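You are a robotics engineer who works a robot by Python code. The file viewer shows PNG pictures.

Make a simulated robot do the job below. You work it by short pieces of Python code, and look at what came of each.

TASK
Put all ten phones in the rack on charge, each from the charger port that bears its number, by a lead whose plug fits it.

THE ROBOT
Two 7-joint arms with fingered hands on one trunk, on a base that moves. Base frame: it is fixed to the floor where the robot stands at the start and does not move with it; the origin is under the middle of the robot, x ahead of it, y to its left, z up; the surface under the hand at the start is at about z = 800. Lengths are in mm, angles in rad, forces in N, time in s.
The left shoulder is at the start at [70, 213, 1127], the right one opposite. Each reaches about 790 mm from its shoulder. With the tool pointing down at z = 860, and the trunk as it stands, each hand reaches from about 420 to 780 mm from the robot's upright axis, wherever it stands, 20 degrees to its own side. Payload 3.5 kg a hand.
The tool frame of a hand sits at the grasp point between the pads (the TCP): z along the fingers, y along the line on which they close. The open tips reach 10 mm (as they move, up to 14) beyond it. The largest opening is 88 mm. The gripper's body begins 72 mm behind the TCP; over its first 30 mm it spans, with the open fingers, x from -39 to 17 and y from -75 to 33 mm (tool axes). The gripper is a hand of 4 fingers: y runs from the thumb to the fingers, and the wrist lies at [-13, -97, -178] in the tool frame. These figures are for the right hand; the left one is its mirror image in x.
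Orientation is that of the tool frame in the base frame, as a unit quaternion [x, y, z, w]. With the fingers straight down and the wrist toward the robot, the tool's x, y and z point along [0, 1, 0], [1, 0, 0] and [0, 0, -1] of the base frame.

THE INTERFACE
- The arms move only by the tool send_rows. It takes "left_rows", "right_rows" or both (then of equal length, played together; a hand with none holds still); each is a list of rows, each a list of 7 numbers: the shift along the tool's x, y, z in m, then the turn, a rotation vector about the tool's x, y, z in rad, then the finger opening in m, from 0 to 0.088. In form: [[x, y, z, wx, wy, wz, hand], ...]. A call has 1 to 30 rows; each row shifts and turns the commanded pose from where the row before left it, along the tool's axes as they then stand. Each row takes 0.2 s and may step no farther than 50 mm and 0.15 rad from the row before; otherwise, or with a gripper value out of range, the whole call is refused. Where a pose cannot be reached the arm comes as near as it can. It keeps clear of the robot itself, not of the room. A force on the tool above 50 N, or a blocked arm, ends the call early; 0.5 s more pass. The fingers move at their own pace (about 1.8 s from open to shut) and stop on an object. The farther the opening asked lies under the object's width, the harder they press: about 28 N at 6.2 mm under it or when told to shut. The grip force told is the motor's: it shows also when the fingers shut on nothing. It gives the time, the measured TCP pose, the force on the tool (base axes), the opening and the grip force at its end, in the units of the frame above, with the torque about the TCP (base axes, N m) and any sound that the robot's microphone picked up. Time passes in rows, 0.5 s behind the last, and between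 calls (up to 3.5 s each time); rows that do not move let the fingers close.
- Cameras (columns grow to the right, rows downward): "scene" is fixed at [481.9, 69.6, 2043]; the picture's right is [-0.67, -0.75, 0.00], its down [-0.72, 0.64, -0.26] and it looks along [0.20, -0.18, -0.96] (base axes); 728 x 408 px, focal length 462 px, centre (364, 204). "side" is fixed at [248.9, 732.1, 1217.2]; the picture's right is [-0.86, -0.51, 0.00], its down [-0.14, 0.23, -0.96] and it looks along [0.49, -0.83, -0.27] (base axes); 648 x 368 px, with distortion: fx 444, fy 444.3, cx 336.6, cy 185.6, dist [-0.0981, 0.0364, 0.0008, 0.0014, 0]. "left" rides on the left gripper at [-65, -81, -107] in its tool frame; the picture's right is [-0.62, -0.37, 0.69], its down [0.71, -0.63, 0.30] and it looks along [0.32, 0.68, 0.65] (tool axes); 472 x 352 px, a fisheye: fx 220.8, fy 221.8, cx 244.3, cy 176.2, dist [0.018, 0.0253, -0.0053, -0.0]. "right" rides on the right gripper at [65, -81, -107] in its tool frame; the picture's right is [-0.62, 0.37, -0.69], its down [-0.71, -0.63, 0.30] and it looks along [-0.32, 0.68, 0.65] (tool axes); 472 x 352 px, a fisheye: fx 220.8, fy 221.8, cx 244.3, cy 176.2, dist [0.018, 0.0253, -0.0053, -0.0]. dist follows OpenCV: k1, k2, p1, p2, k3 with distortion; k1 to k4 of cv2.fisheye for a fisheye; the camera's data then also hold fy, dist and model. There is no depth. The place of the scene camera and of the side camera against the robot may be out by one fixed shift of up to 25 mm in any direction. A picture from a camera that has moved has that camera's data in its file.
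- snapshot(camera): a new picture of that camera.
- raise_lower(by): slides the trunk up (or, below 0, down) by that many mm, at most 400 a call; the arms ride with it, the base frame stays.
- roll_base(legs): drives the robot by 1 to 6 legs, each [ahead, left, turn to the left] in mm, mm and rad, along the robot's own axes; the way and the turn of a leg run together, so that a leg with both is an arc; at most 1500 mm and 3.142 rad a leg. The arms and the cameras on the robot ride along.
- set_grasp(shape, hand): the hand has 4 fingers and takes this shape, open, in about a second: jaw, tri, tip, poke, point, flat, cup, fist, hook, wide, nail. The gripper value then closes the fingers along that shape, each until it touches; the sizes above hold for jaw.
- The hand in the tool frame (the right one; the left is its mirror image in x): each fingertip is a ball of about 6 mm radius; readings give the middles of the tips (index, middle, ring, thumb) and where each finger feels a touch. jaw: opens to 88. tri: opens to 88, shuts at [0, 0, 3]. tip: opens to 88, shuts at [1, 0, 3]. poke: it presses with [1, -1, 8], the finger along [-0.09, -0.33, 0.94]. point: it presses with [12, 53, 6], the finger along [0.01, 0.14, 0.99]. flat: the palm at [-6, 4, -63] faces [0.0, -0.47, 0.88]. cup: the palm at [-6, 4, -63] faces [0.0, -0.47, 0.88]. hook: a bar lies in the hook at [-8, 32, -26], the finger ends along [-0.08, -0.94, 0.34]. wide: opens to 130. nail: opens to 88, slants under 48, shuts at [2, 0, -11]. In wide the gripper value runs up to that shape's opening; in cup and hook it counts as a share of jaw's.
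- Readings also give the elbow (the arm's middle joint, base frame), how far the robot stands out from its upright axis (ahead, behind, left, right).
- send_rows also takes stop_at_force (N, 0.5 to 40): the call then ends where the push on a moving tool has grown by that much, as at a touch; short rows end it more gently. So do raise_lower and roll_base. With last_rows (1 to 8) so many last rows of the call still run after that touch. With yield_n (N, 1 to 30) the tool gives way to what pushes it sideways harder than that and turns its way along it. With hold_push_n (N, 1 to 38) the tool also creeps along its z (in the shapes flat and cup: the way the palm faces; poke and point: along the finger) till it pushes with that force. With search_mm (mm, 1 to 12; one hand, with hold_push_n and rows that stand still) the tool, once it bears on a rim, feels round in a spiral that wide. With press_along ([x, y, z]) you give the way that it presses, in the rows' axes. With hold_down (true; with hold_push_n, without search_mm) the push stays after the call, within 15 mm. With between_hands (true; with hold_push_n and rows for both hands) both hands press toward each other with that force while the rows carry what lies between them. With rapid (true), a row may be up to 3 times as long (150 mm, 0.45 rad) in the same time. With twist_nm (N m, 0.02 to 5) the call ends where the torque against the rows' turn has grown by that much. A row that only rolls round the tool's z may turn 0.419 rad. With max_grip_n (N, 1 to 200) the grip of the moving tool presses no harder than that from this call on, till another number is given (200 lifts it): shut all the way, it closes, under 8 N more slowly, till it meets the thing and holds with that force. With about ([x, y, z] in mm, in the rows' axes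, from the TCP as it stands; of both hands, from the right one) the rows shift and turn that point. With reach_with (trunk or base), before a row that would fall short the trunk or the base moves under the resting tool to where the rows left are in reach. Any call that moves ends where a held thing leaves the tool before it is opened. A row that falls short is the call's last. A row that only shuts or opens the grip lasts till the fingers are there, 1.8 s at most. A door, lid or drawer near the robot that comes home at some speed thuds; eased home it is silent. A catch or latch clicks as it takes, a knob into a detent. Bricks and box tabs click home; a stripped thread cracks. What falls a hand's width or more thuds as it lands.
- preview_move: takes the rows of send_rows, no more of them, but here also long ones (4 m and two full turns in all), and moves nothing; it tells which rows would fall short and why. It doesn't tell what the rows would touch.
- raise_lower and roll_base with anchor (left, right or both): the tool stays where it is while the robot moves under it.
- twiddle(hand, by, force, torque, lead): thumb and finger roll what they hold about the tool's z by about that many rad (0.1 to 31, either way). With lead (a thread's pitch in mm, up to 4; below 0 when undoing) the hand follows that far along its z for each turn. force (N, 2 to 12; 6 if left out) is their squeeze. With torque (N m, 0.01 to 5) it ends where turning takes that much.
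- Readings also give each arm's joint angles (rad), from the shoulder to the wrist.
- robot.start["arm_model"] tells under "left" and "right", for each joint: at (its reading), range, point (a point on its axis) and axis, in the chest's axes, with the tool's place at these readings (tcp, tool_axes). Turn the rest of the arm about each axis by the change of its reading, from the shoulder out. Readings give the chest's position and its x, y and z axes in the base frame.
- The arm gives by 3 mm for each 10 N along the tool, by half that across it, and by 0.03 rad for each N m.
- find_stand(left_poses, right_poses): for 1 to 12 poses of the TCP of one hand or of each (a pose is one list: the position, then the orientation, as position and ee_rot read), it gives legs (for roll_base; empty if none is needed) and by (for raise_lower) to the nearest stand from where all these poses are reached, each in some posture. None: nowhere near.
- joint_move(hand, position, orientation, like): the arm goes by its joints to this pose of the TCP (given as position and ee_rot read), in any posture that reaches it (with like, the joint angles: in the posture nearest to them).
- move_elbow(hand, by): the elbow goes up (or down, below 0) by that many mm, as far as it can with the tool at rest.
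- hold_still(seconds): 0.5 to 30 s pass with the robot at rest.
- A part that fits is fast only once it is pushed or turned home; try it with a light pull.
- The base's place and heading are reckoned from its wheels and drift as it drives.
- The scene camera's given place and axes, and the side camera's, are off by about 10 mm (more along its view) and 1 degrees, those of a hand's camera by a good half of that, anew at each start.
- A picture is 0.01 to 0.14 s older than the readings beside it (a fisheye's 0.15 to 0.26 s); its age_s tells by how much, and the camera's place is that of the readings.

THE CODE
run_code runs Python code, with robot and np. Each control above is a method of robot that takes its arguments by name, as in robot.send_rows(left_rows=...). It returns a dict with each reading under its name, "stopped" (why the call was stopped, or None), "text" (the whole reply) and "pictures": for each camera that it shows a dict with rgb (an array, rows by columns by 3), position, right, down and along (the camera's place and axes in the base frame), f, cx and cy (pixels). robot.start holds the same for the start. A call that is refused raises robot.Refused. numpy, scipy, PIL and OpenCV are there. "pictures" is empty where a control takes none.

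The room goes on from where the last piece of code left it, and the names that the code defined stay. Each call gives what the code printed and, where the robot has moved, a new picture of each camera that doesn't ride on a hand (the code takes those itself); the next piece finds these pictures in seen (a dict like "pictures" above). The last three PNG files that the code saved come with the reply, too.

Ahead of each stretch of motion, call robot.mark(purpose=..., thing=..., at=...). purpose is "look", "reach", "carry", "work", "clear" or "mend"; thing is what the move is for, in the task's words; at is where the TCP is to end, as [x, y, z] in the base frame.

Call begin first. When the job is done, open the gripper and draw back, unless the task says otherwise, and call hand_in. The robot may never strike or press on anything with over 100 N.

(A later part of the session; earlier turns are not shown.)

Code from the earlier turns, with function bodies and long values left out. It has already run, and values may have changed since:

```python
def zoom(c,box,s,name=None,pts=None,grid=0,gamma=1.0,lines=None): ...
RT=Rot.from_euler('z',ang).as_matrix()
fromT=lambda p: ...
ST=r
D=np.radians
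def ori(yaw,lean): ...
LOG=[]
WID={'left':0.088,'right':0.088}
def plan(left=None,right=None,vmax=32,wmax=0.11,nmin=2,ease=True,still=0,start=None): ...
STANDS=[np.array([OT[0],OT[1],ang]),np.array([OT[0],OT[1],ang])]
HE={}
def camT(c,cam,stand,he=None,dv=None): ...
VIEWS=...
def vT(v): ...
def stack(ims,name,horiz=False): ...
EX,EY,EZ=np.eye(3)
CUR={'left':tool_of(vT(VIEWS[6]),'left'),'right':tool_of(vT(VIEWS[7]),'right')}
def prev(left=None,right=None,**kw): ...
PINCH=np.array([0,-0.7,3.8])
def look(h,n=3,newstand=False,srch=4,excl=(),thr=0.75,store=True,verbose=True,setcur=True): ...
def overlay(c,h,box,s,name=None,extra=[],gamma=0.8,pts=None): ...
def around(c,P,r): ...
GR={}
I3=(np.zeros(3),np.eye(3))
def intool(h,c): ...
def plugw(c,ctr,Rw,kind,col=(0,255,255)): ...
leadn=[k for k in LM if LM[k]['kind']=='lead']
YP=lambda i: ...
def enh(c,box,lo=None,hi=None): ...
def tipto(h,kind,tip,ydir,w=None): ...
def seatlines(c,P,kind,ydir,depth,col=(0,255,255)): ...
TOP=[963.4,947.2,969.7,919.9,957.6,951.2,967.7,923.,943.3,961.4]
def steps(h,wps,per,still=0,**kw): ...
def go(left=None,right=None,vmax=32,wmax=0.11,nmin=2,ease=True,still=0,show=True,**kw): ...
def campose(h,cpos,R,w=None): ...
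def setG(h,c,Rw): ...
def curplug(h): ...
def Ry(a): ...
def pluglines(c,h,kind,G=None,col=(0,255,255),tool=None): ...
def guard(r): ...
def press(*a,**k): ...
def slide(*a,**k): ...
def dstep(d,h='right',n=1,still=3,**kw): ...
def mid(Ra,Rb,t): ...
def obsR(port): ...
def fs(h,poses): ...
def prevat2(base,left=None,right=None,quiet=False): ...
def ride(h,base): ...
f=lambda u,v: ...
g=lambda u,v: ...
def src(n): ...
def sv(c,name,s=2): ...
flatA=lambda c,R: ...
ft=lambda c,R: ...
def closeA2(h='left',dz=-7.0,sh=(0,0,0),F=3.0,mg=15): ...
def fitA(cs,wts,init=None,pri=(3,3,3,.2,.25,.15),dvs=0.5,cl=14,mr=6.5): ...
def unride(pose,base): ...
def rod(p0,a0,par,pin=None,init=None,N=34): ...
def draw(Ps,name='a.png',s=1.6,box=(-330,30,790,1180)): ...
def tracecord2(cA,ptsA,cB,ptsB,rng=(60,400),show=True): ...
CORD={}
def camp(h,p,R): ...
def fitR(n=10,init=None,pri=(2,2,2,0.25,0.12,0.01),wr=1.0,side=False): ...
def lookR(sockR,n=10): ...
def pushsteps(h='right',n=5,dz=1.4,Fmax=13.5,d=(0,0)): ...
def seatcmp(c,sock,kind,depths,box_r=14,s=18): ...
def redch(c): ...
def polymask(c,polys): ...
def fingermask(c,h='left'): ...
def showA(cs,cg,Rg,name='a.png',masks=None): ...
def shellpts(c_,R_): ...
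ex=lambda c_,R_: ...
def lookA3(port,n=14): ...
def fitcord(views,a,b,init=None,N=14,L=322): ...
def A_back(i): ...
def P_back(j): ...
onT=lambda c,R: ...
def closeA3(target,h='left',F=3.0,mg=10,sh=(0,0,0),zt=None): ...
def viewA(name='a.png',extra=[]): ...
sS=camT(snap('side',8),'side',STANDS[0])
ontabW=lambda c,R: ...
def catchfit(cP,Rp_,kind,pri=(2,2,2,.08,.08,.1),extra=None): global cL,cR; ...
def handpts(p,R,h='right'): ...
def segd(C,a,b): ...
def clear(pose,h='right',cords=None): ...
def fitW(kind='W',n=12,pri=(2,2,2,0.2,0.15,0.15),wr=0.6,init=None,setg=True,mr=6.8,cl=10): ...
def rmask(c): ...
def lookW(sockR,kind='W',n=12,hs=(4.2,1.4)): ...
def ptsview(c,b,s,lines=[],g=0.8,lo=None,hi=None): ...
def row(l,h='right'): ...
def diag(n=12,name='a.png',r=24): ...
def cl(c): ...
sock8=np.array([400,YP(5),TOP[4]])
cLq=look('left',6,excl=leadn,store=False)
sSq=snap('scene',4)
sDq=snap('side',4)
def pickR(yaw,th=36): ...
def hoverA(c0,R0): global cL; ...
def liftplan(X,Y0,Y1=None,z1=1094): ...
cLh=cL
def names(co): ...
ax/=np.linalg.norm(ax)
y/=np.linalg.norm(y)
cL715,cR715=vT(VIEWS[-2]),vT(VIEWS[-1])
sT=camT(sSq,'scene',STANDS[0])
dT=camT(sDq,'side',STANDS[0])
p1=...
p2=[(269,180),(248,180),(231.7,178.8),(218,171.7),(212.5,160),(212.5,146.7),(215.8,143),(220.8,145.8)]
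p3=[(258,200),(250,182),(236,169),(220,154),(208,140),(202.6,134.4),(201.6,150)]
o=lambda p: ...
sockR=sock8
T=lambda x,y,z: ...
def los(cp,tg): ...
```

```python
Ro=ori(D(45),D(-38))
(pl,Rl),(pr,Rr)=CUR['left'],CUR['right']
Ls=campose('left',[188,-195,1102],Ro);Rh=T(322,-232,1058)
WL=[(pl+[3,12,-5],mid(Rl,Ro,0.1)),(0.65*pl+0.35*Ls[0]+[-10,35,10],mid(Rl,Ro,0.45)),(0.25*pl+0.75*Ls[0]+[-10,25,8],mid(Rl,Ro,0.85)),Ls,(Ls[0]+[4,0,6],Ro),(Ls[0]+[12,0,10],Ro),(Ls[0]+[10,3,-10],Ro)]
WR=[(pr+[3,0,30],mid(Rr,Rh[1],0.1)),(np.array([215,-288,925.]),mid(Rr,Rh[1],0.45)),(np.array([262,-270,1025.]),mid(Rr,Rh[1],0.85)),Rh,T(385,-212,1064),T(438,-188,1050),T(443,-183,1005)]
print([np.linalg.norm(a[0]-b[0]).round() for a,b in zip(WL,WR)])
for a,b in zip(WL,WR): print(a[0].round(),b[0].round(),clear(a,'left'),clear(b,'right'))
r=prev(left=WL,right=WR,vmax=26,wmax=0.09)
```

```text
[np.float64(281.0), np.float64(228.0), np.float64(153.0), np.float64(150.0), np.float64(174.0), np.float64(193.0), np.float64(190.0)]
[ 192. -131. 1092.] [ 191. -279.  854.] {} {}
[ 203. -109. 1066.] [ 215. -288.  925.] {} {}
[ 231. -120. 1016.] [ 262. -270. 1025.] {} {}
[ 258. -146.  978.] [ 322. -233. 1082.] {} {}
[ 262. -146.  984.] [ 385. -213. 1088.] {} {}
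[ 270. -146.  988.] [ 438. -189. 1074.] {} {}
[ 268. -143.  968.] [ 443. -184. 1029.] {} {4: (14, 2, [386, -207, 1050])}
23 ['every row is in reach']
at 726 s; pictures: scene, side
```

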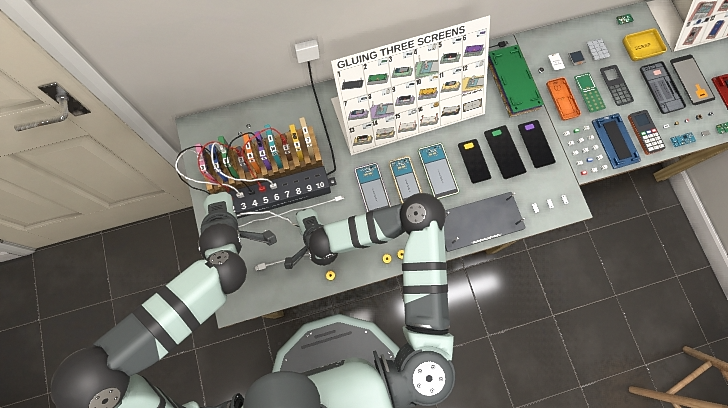

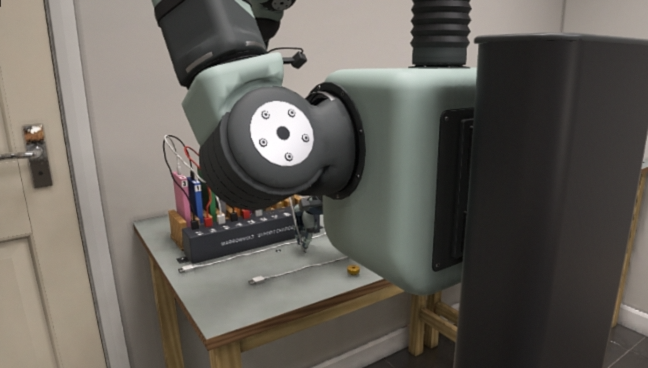

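```python
def handgap(WL,WR,**kw):
    st={h:(*CUR[h],WID[h]) for h in CUR};rows,trj=plan(WL,WR,start=st,**kw);out=[]
    for i in range(len(trj['left'][0])):
        Hl=handpts(trj['left'][0][i],trj['left'][1][i].as_matrix(),'left');Hr=handpts(trj['right'][0][i],trj['right'][1][i].as_matrix(),'right')
        out.append(int(min((segd(np.linspace(a,b,6),a2,b2)-r1-r2).min() for a,b,r1 in Hl for a2,b2,r2 in Hr)))
    return out
gp=handgap(WL,WR,vmax=26,wmax=0.09);print(gp)
if min(gp)>20:
    robot.mark(purpose='carry',thing='small white plug to phone 8',at=fromT(WR[-1][0]).tolist())
    r=guard(go(left=WL,right=WR,vmax=26,wmax=0.09,still=2))
    cL=look('left',8,excl=leadn,store=False);cR=look('right',8,excl=leadn,store=False)
    stack([zoom(cL,(0,0,472,352),1.6,lines=cl(cL)),zoom(cR,(0,0,472,352),1.6,lines=cl(cR))],'b.png',True)
    print(row(LOG[-1]))
```

```text
[168, 161, 150, 138, 131, 127, 115, 98, 78, 59, 43, 34, 32, 32, 47, 65, 77, 92, 107, 122, 131, 131, 128, 126]
t 731.9 stopped: None []
  left T [ 270.3 -145.6  966.9] F [-0.2  0.   0.1] w 12.2 g 6.7 q [2.25 0.23 0.84 2.02 1.   0.49 1.14]  [[-0.3, 6.8, 2.6], -, -, [0.3, -8.9, 1.5]]
  right T [ 444.8 -181.  1030.6] F [ 0.3 -0.2 -0.3] w 7.1 g 6.4 q [ 1.85 -0.27  0.2   0.33 -0.01 -0.76  0.42]  [[0.2, 6.5, 3.0], -, -, [0.9, -5.9, 2.7]]
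left n 19 inl 18 med 0.21 dv [-0.4   0.09 -0.52] [ 4.2   1.02 -1.9 ] sd [0.39 0.37 0.29]
  pinch at [ 269.02 -146.09  963.78] was [ 269.3  -145.06  965.24] dR [-0.08 -0.41 -1.75]
no landmarks
  pinch at [ 442.68 -182.4  1025.77] was [ 442.22 -182.97 1025.67] dR [-0.98  0.2   0.93]
  731.9 z 1030.6 xy[1040.2  -51. ] F[ 0.3 -0.2 -0.3] g  6.4 w  7.1 I[0.6, 10.0, 2.4] T[1.5, -10.9, 3.2] tc[0.2, 6.5, 3.0][0.9, -5.9, 2.7]
at 732 s; pictures: scene, side, b.png
```

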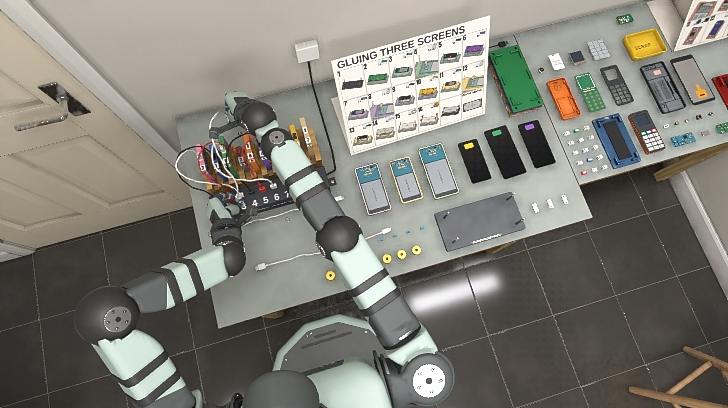

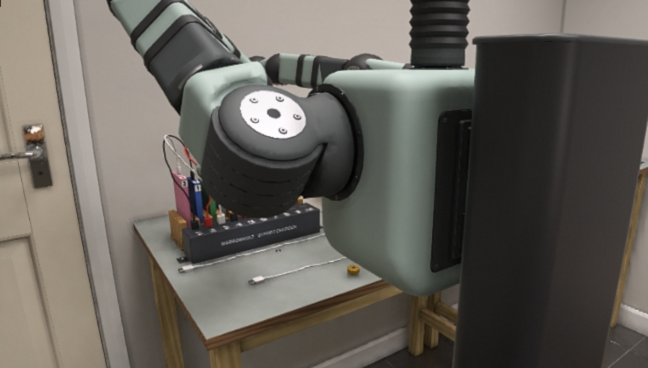

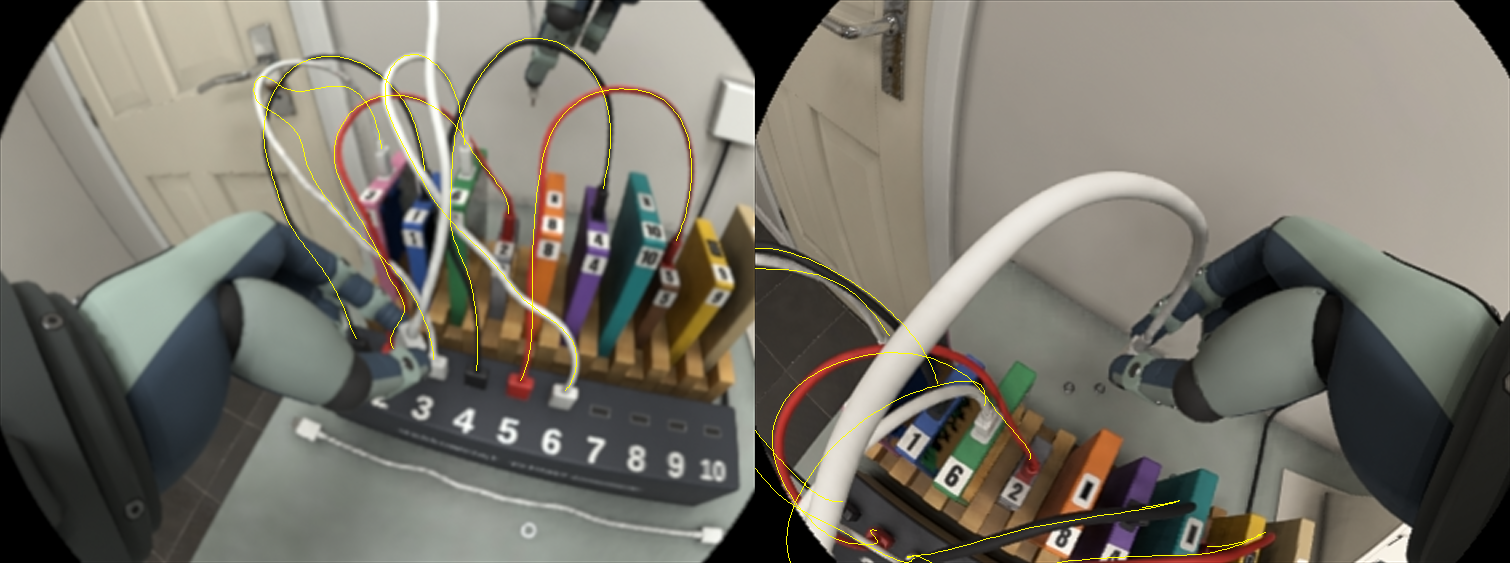

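```python
cL=look('left',16,excl=leadn,store=False,verbose=False);cR=look('right',16,excl=leadn,store=False,verbose=False,setcur=False,thr=0.6,srch=6)
print(cR['v'].get('M',{}).keys(),cR['v']['dv'][:3]@RT)
cg,Rg=curplug('right');ims=[]
tips=[CUR['right'][0]+CUR['right'][1]@np.array(ST['right_fingertips'][i]) for i in(0,3)]
b=around(cL,cg,16);e=enh(cL,b);ims.append(stack([zoom(e,b,15,grid=5,gamma=0.8),overlay(e,'right',b,15,extra=plugw(cL,cg,Rg,'W'))],None))
ct=intool('right',cR['v']['c']);b=(220,198,258,236);e=enh(ct,b);ims.append(stack([zoom(e,b,480/38,grid=5),zoom(e,b,480/38,lines=pluglines(ct,'right','W',tool=I3))],None))
s2=np.array([400,YP(4),TOP[3]]);b=around(cR,s2+[0,0,8],16);e=enh(cR,b);ims.append(stack([zoom(e,b,15,gamma=0.7),zoom(e,b,15,gamma=0.7,lines=seatlines(cR,s2,'R',EX,8))],None))
stack(ims,'a.png',True)
```

```text
dict_keys([]) [-1.6  -2.17 -0.34]
at 732 s; pictures: a.png
```

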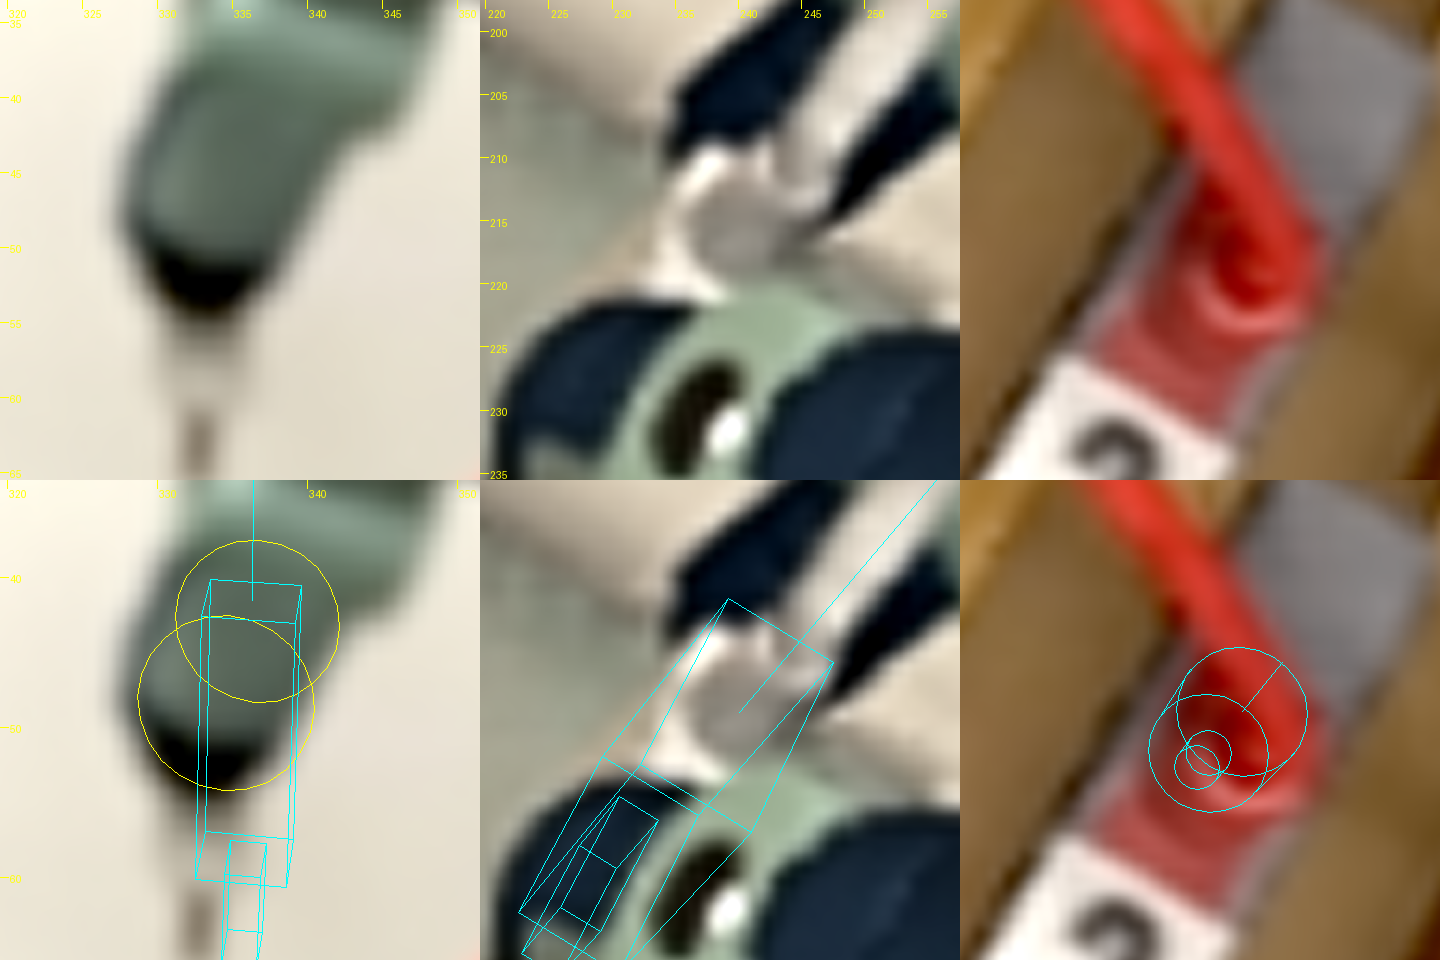

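```python
def setGW(pt,ax,roll=0.):
    ax=np.array(ax,float);ax/=np.linalg.norm(ax);y=np.array([np.sin(roll),np.cos(roll),0.]);y=y-ax*(y@ax);y/=np.linalg.norm(y)
    GR['right']=(np.array(pt,float)+5*ax,np.array([np.cross(y,ax),y,ax]).T)
setGW([0.8,-0.1,2.9],[-0.355,-0.02,0.935])
p,R=CUR['right'];CUR['right']=(p+[0,1.6,0],R)
Lo=campose('left',[182,-178,1040],Ro)
WR=[T(440,-183,985),T(426,-183,972),T(404,-186,968),T(399.6,-199.5,965)]
robot.mark(purpose='carry',thing='small white plug to phone 8',at=fromT(WR[-1][0]).tolist())
r=guard(go(right=WR,left=[Lo],vmax=9,still=2,stop_at_force=5))
print(row(LOG[-1]))
c1,c2=lookW(sockR)
stack([zoom(c1,(0,0,472,352),1.6),zoom(c2,(0,0,472,352),1.6)],'b.png',True)
```

```text
t 736.3 stopped: None []
  left T [ 252.5 -129.   917.2] F [ 0.   0.  -0.2] w 10.6 g 6.6 q [2.15 0.22 0.77 2.08 0.98 0.65 1.21]  [[-0.8, 7.0, 2.6], -, -, [0.0, -9.2, 2.9]]
  right T [ 398.9 -201.5  990.3] F [ 0.3  0.3 -0.1] w 6.7 g 6.2 q [ 2.15 -0.22  0.22  1.05 -0.03 -0.35  0.42]  [[0.8, 6.7, 3.5], -, -, [-0.2, -5.1, 2.7]]
  736.3 z  990.3 xy[990. -48.] F[ 0.3  0.3 -0.1] g  6.2 w  6.7 I[0.6, 10.0, 2.4] T[1.0, -9.2, 2.4] tc[0.8, 6.7, 3.5][-0.2, -5.1, 2.7]
tip-sock [-0.36 -0.49  6.68] axis [ 0. -0. -1.] tips [0.6, 10.0, 2.4] [1.0, -9.2, 2.4] F [ 0.25  0.31 -0.13] nlm 14 9
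at 736 s; pictures: scene, side, a.png, b.png
```

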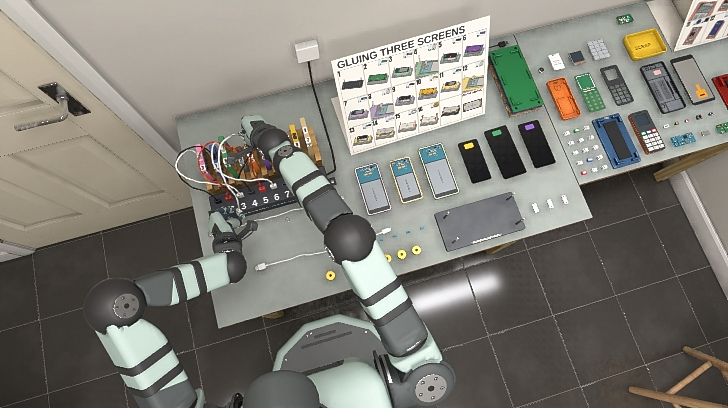

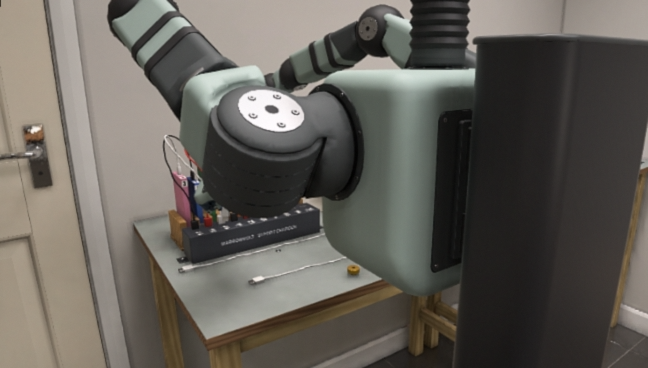

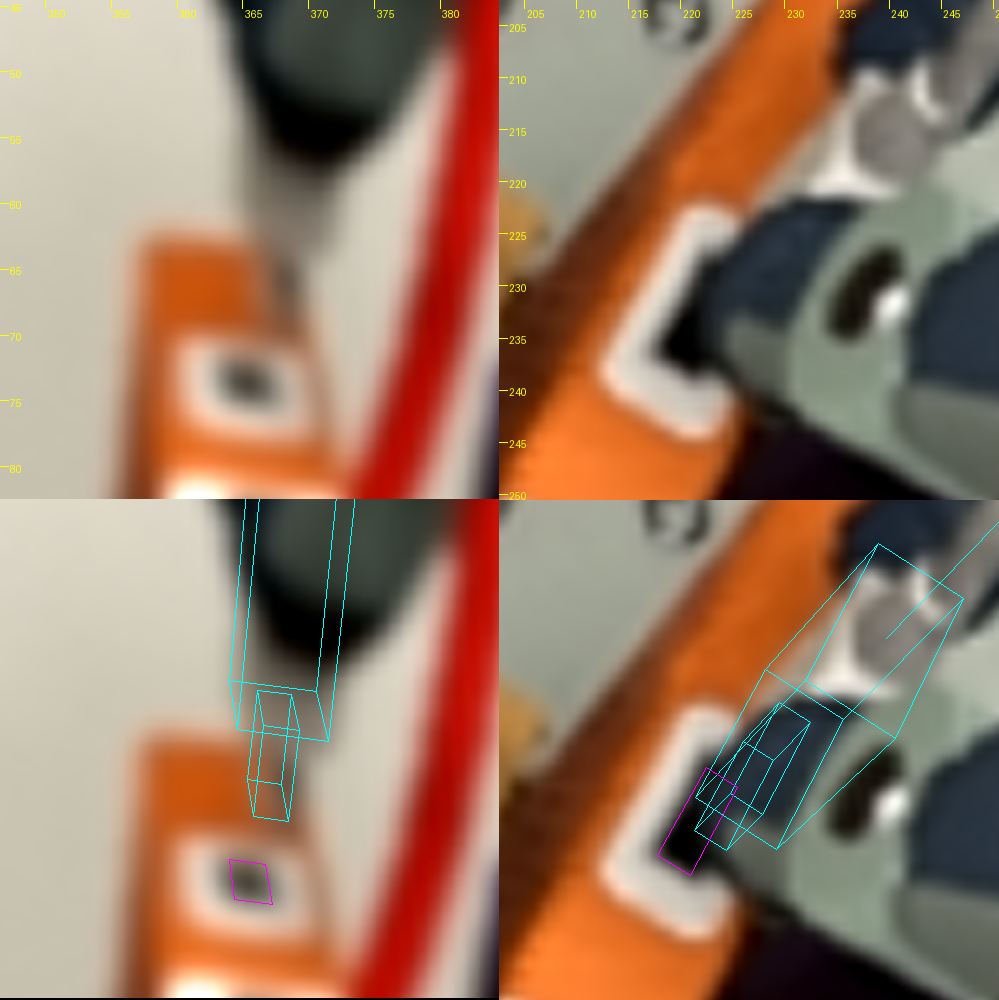

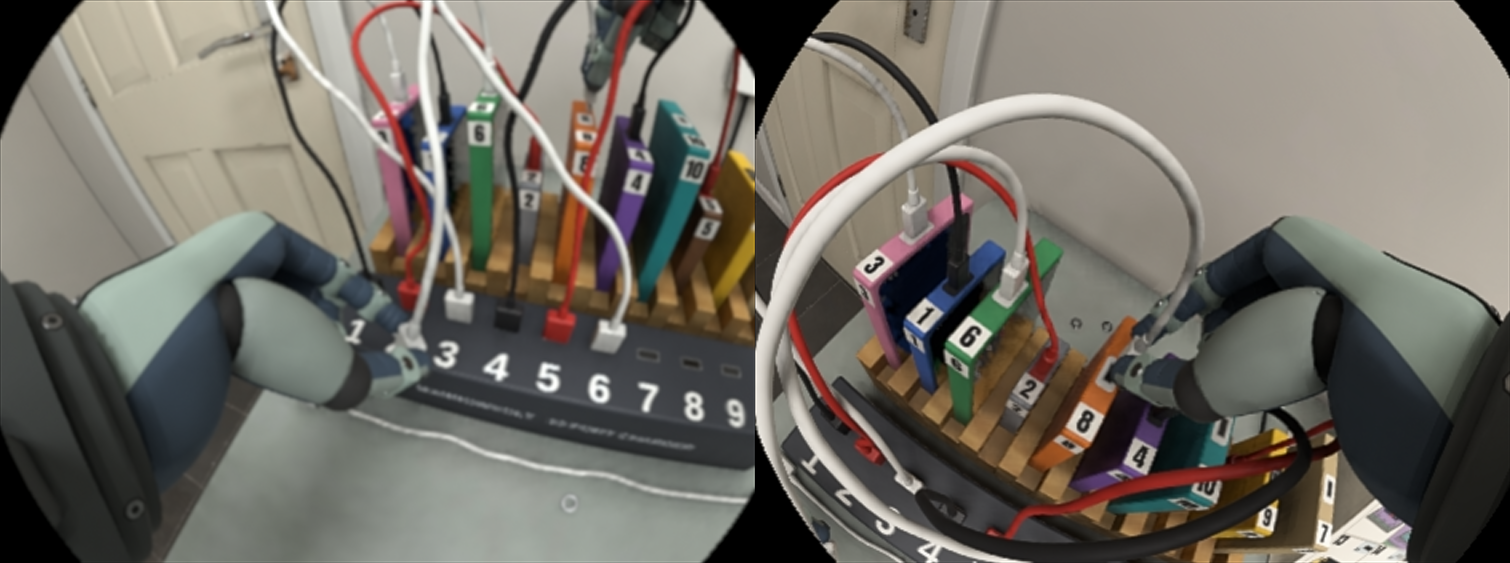

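```python
cg,Rg=curplug('right');setG('right',cg+[0,-0.8,-1.4],Rg)
tgt=T(sockR[0]-0.2,sockR[1],sockR[2]+1.5)
robot.mark(purpose='work',thing='small white plug into phone 8',at=fromT(tgt[0]+[0,0,-8.5]).tolist())
r=guard(steps('right',[tgt],[2],still=2))
c1,c2=lookW(sockR)
```

```text
t 737.3 stopped None [] cmd [ 0.16  1.26 -3.78] read [ 1.87  0.52 -3.5 ] F [ 0.03 -0.12  0.57] g 5.6 right_touch: [[0.7, 7.5, 3.6], -, -, [-0.4, -5.3, 2.8]]
tip-sock [ 0.34 -1.28  2.39] axis [ 0. -0. -1.] tips [0.6, 10.0, 2.4] [1.0, -9.2, 2.4] F [ 0.03 -0.12  0.57] nlm 13 6
at 737 s; pictures: scene, side, a.png
```

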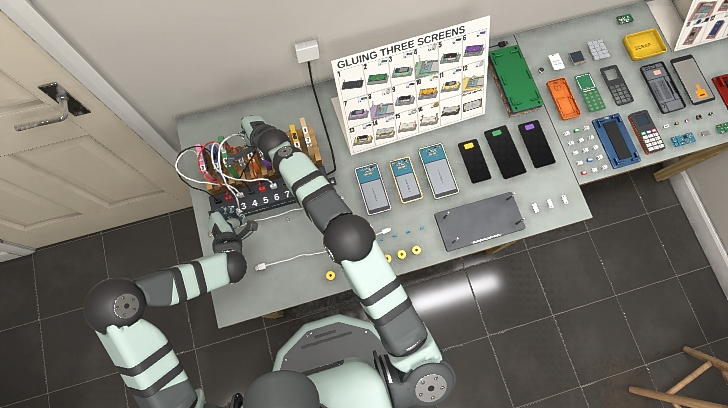

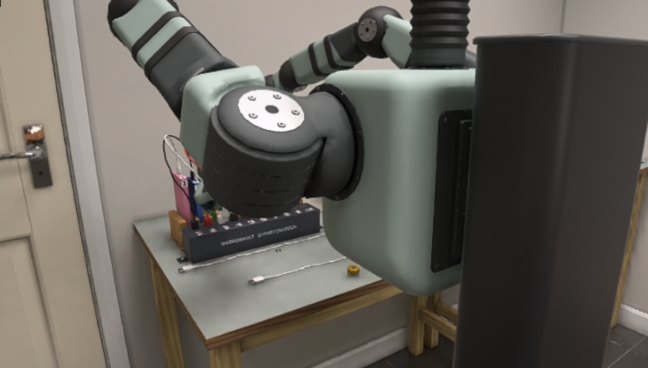

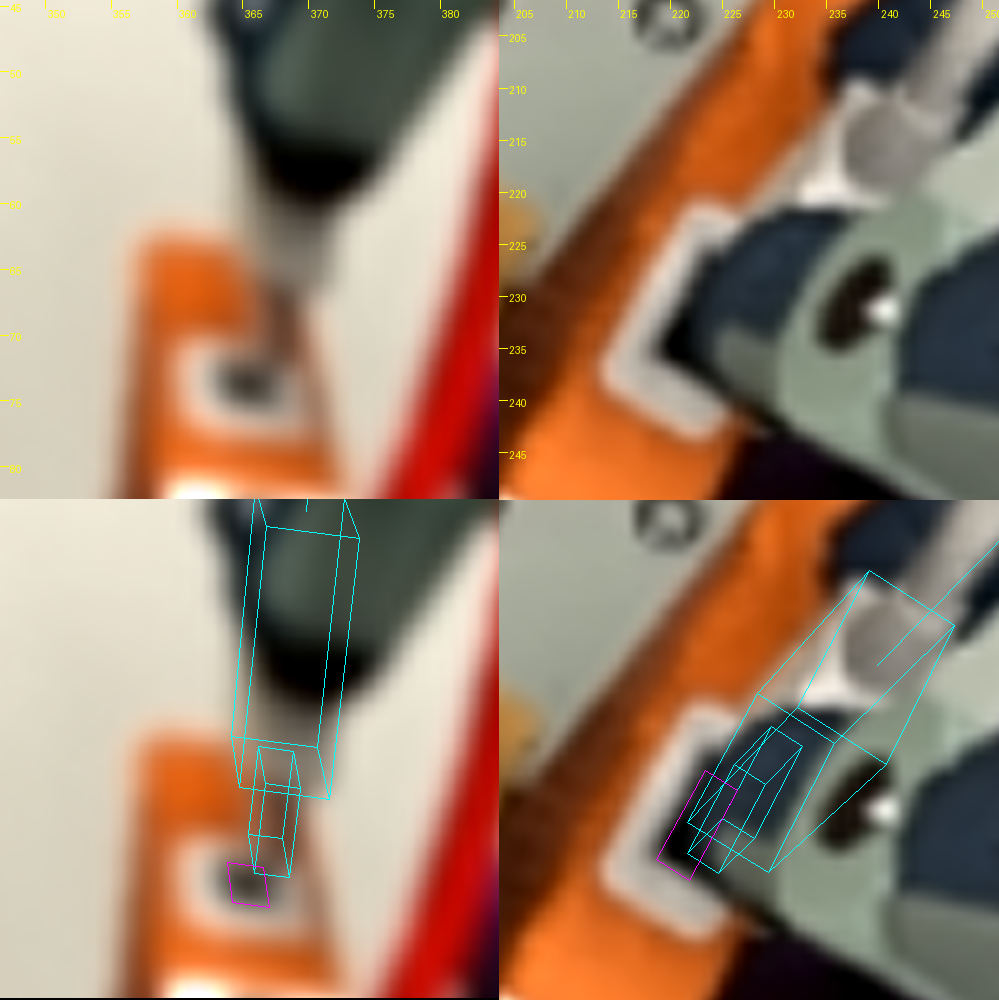

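```python
r=dstep([-0.8,1.7,-1.0],still=2)
c1,c2=lookW(sockR)
```

```text
t 738.2 stopped None [] cmd [-0.8  1.7 -1. ] read [-1.27  1.14 -1.5 ] F [ 0.15 -0.15  0.2 ] g 5.8 right_touch: [[0.6, 7.5, 3.4], -, -, [-0.3, -5.6, 2.8]]
   tips [0.6, 10.0, 2.4] [-6.4, -2.3, -48.6] [1.0, -9.2, 2.4] w  px [198.   225.17]
tip-sock [-0.68  0.01  1.15] axis [ 0. -0. -1.] tips [0.6, 10.0, 2.4] [1.0, -9.2, 2.4] F [ 0.15 -0.15  0.2 ] nlm 14 7
at 738 s; pictures: scene, side, a.png
```

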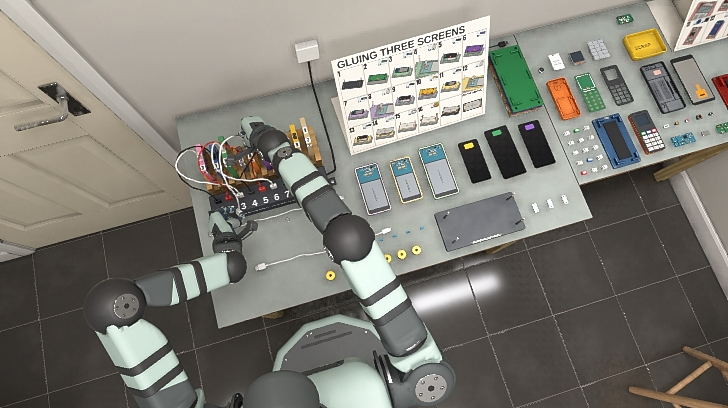

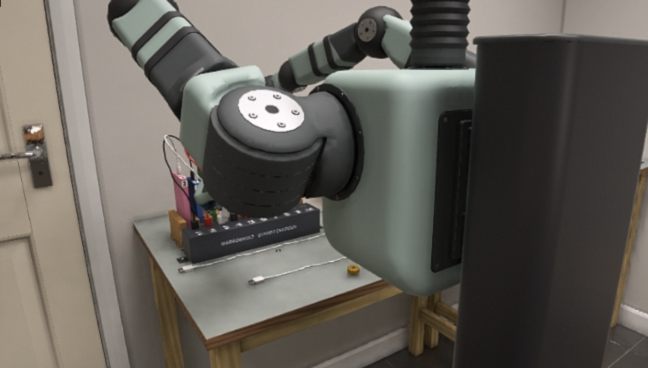

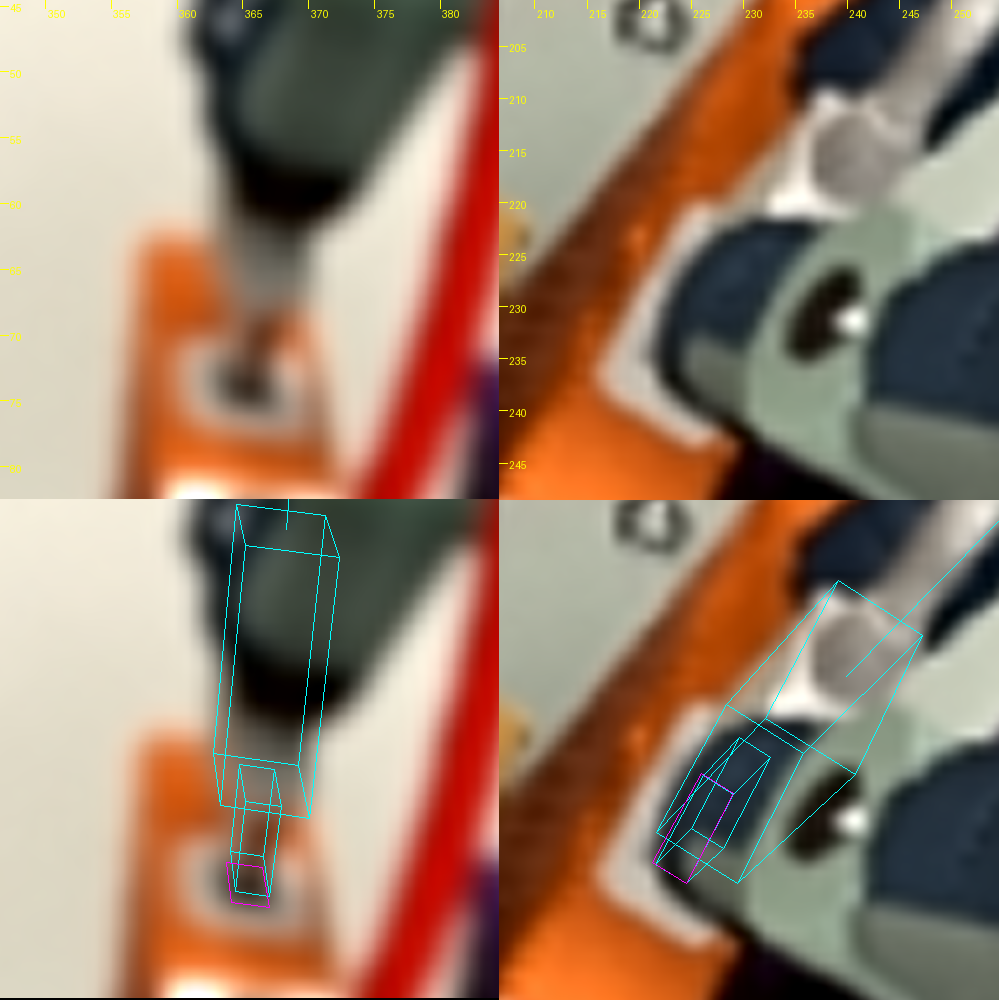

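```python
p,R=CUR['right']
r=guard(steps('right',[(p+[0.3,0.2,-5.5],R)],[5],still=2,stop_at_force=2.5))
print(row(LOG[-1]))
c1,c2=lookW(sockR)
```

```text
t 739.9 stopped stopped in row 5 (right hand): the force [] cmd [ 0.3  0.2 -5.5] read [ 0.25 -1.78 -0.3 ] F [-0.01  0.45  1.2 ] g 6.2 right_touch: [[1.2, 6.9, 2.1], -, -, [0.7, -4.9, 2.8]]
  739.9 z  985.0 xy[990.7 -48.5] F[-0.   0.4  1.2] g  6.2 w  6.7 I[0.6, 10.0, 2.4] T[1.0, -9.2, 2.4] tc[1.2, 6.9, 2.1][0.7, -4.9, 2.8]
tip-sock [-1.02 -0.32 -0.5 ] axis [ 0. -0. -1.] tips [0.6, 10.0, 2.4] [1.0, -9.2, 2.4] F [-0.01  0.45  1.2 ] nlm 14 7
at 740 s; pictures: scene, side, a.png
```

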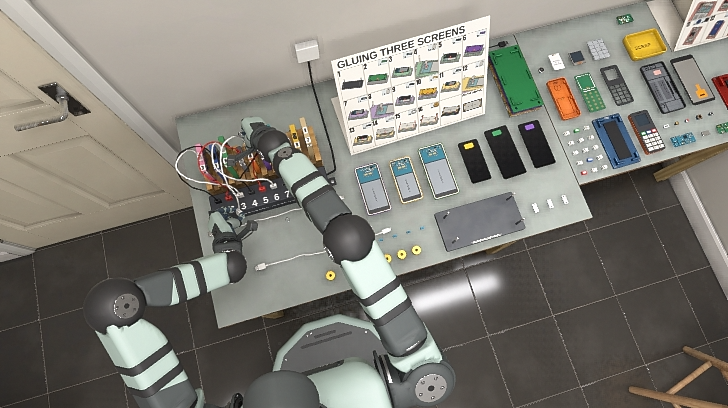

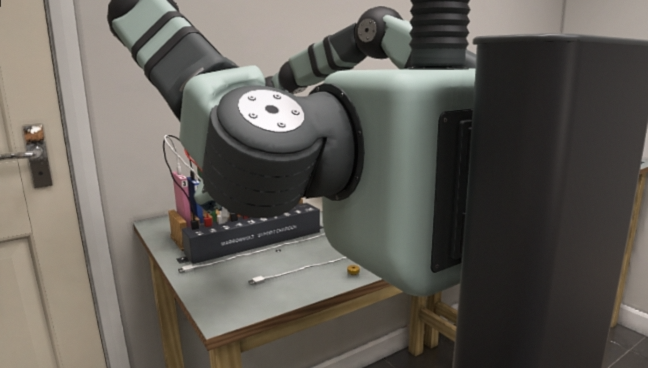

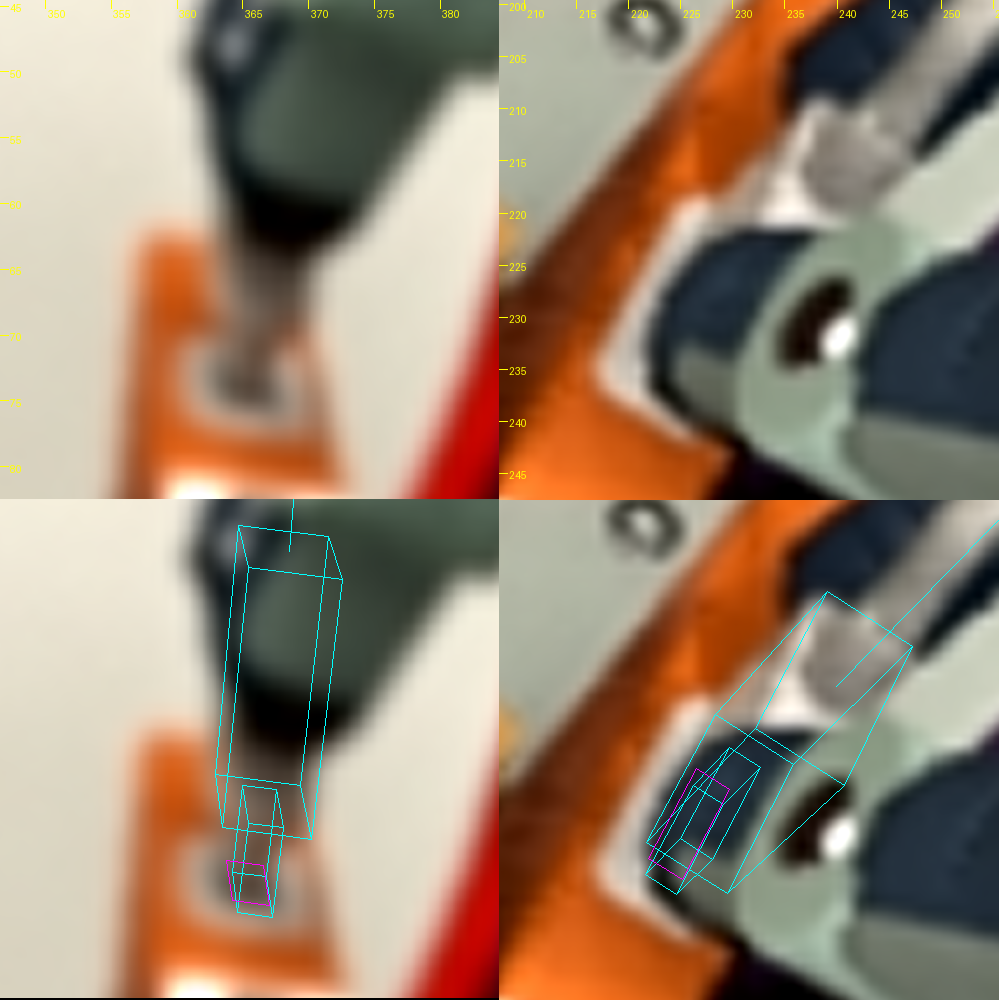

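```python
r=slide('right',8,[0.6,0.4,0],n=2,still=4,max_grip_n=15)
print(row(LOG[-1]))
c1,c2=lookW(sockR)
```

```text
t 741.3 stopped: None []
  right T [ 400.3 -201.1  982. ] F [0.5 0.1 6.2] w 6.1 g 14.9 q [ 2.13 -0.22  0.22  1.04 -0.03 -0.33  0.42]  [[0.2, 7.4, 2.7], -, -, [-0.6, -3.7, 1.8]]
moved [ 0.62  0.55 -3.  ] meanF [0.45 0.15 6.21]
  741.3 z  982.0 xy[991.5 -48.3] F[0.5 0.1 6.2] g 14.9 w  6.1 I[0.0, 10.1, 4.0] T[0.3, -7.7, 1.9] tc[0.2, 7.4, 2.7][-0.6, -3.7, 1.8]
tip-sock [-0.06  0.47 -2.75] axis [ 0.  0. -1.] tips [0.0, 10.1, 4.0] [0.3, -7.7, 1.9] F [0.45 0.15 6.21] nlm 15 8
at 741 s; pictures: scene, side, a.png
```

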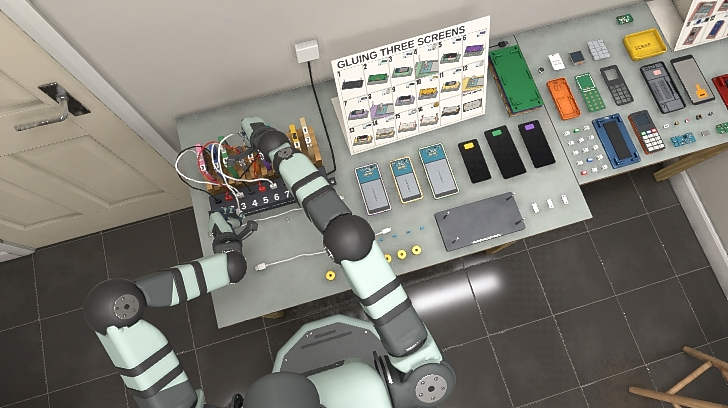

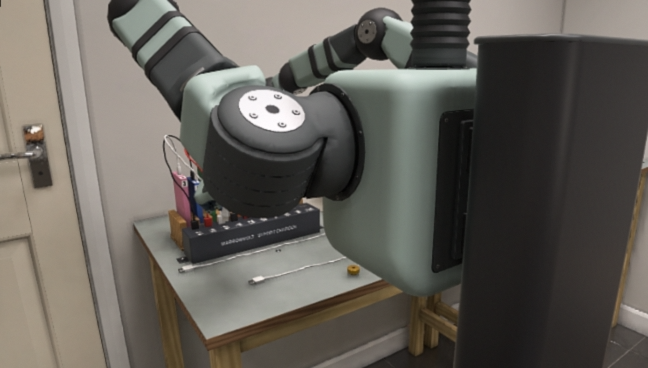

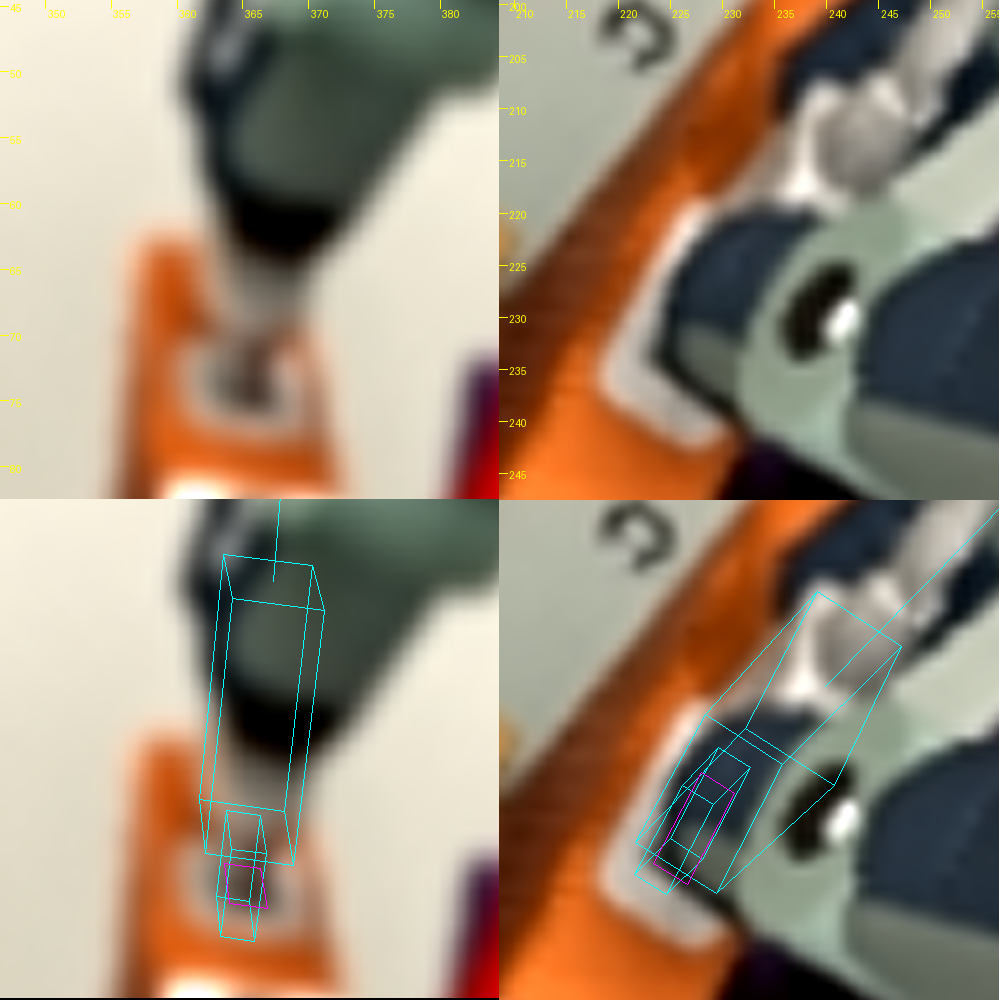

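```python
r=press('right',13,n=7,max_grip_n=21)
print(row(LOG[-1]),[l for l in r['text'].split('\n') if 'heard' in l])
c1,c2=lookW(sockR)
```

```text
t 742.9 stopped: None []
  right T [ 400.5 -201.4  980. ] F [ 0.9 -0.4 10.8] w 6.3 g 20.9 q [ 2.12 -0.22  0.22  1.03 -0.03 -0.33  0.42]  [[0.6, 9.4, 2.7], -, -, [1.9, -3.1, 2.4]]
moved [ 0.18 -0.35 -2.  ] meanF [ 0.91 -0.37 10.79] right_touch: [[0.6, 9.4, 2.7], -, -, [1.9, -3.1, 2.4]]
  742.9 z  980.0 xy[991.5 -48.7] F[ 0.9 -0.4 10.8] g 20.9 w  6.3 I[0.0, 11.0, 3.3] T[0.7, -5.5, 1.6] tc[0.6, 9.4, 2.7][1.9, -3.1, 2.4] []
tip-sock [ 0.77  0.09 -4.49] axis [ 0.01  0.   -1.  ] tips [0.0, 11.0, 3.3] [0.7, -5.5, 1.6] F [ 0.91 -0.37 10.79] nlm 15 8
at 743 s; pictures: scene, side, a.png
```

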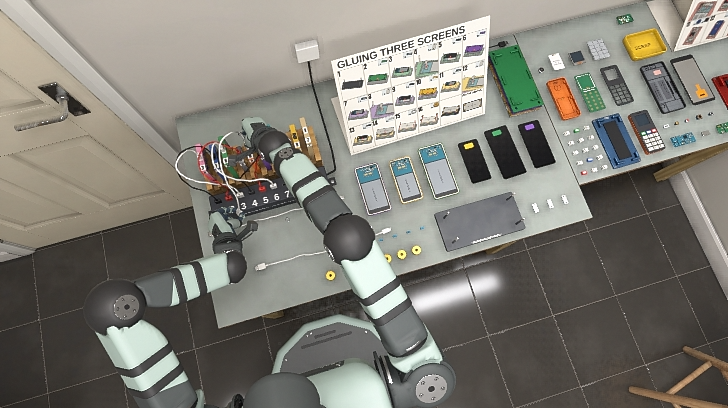

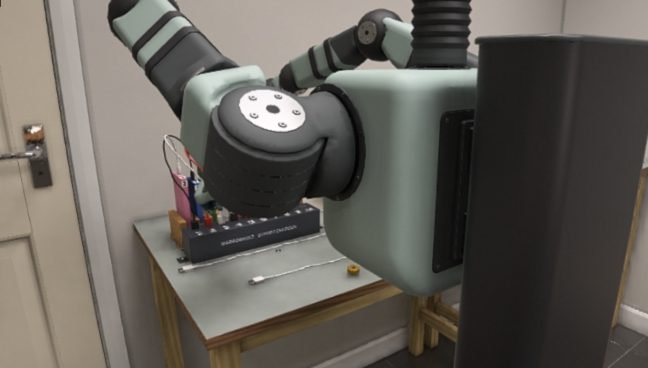

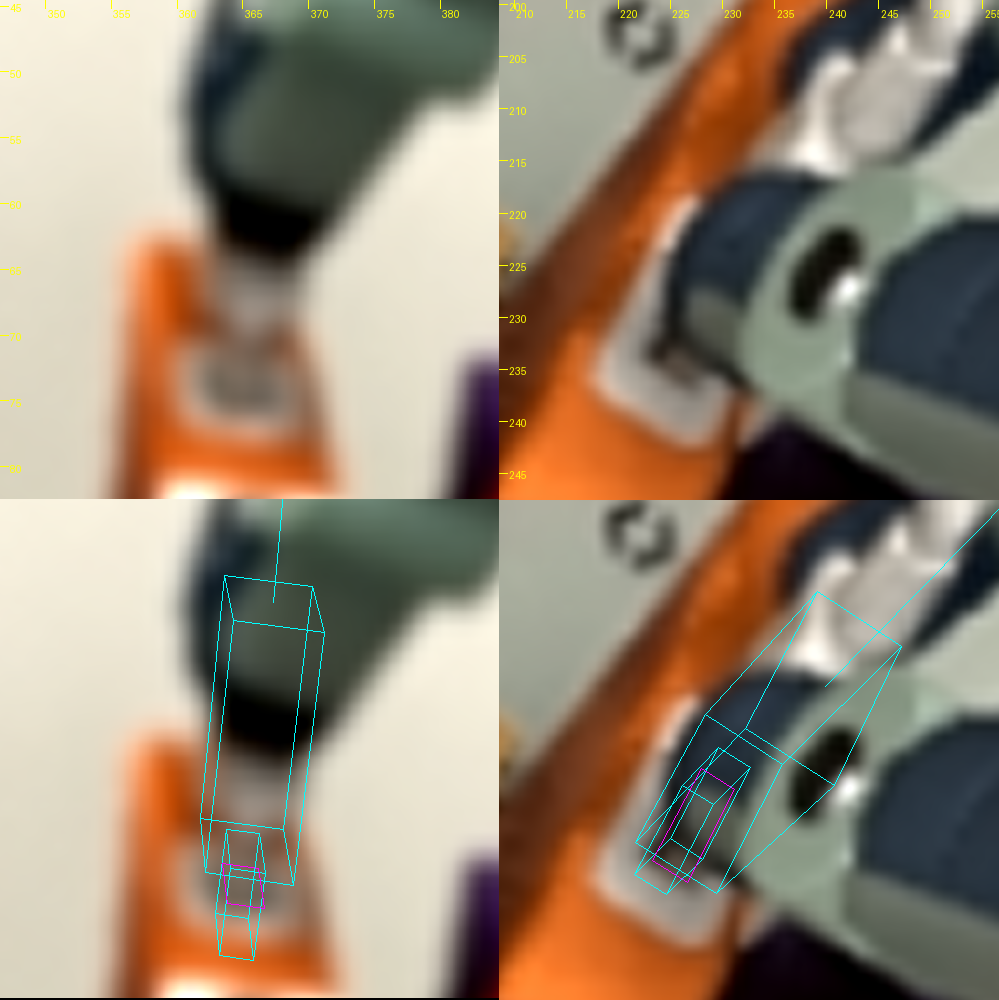

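```python
robot.mark(purpose='mend',thing='small white plug at phone 8',at=fromT(CUR['right'][0]+[0,0,7]).tolist())
r=dstep([0,0,7.5],n=3,still=3,max_grip_n=8)
print(row(LOG[-1]))
c1,c2=lookW(sockR)
```

```text
t 744.2 stopped None [] cmd [0.  0.  7.5] read [-1.47  2.39  1.7 ] F [0.82 0.18 4.38] g 7.9 right_touch: [[1.0, 9.5, 3.3], -, -, [0.7, -2.5, 2.9]]
   tips [1.6, 10.8, 3.8] [-6.4, -2.3, -48.6] [0.0, -7.3, 2.4] w  px [198.  224.2]
  744.2 z  981.7 xy[991.3 -45.9] F[0.8 0.2 4.4] g  7.9 w  6.4 I[1.6, 10.8, 3.8] T[0.0, -7.3, 2.4] tc[1.0, 9.5, 3.3][0.7, -2.5, 2.9]
tip-sock [-0.58  0.36 -0.5 ] axis [ 0.  0. -1.] tips [1.6, 10.8, 3.8] [0.0, -7.3, 2.4] F [0.82 0.18 4.38] nlm 15 6
at 744 s; pictures: scene, side, a.png
```

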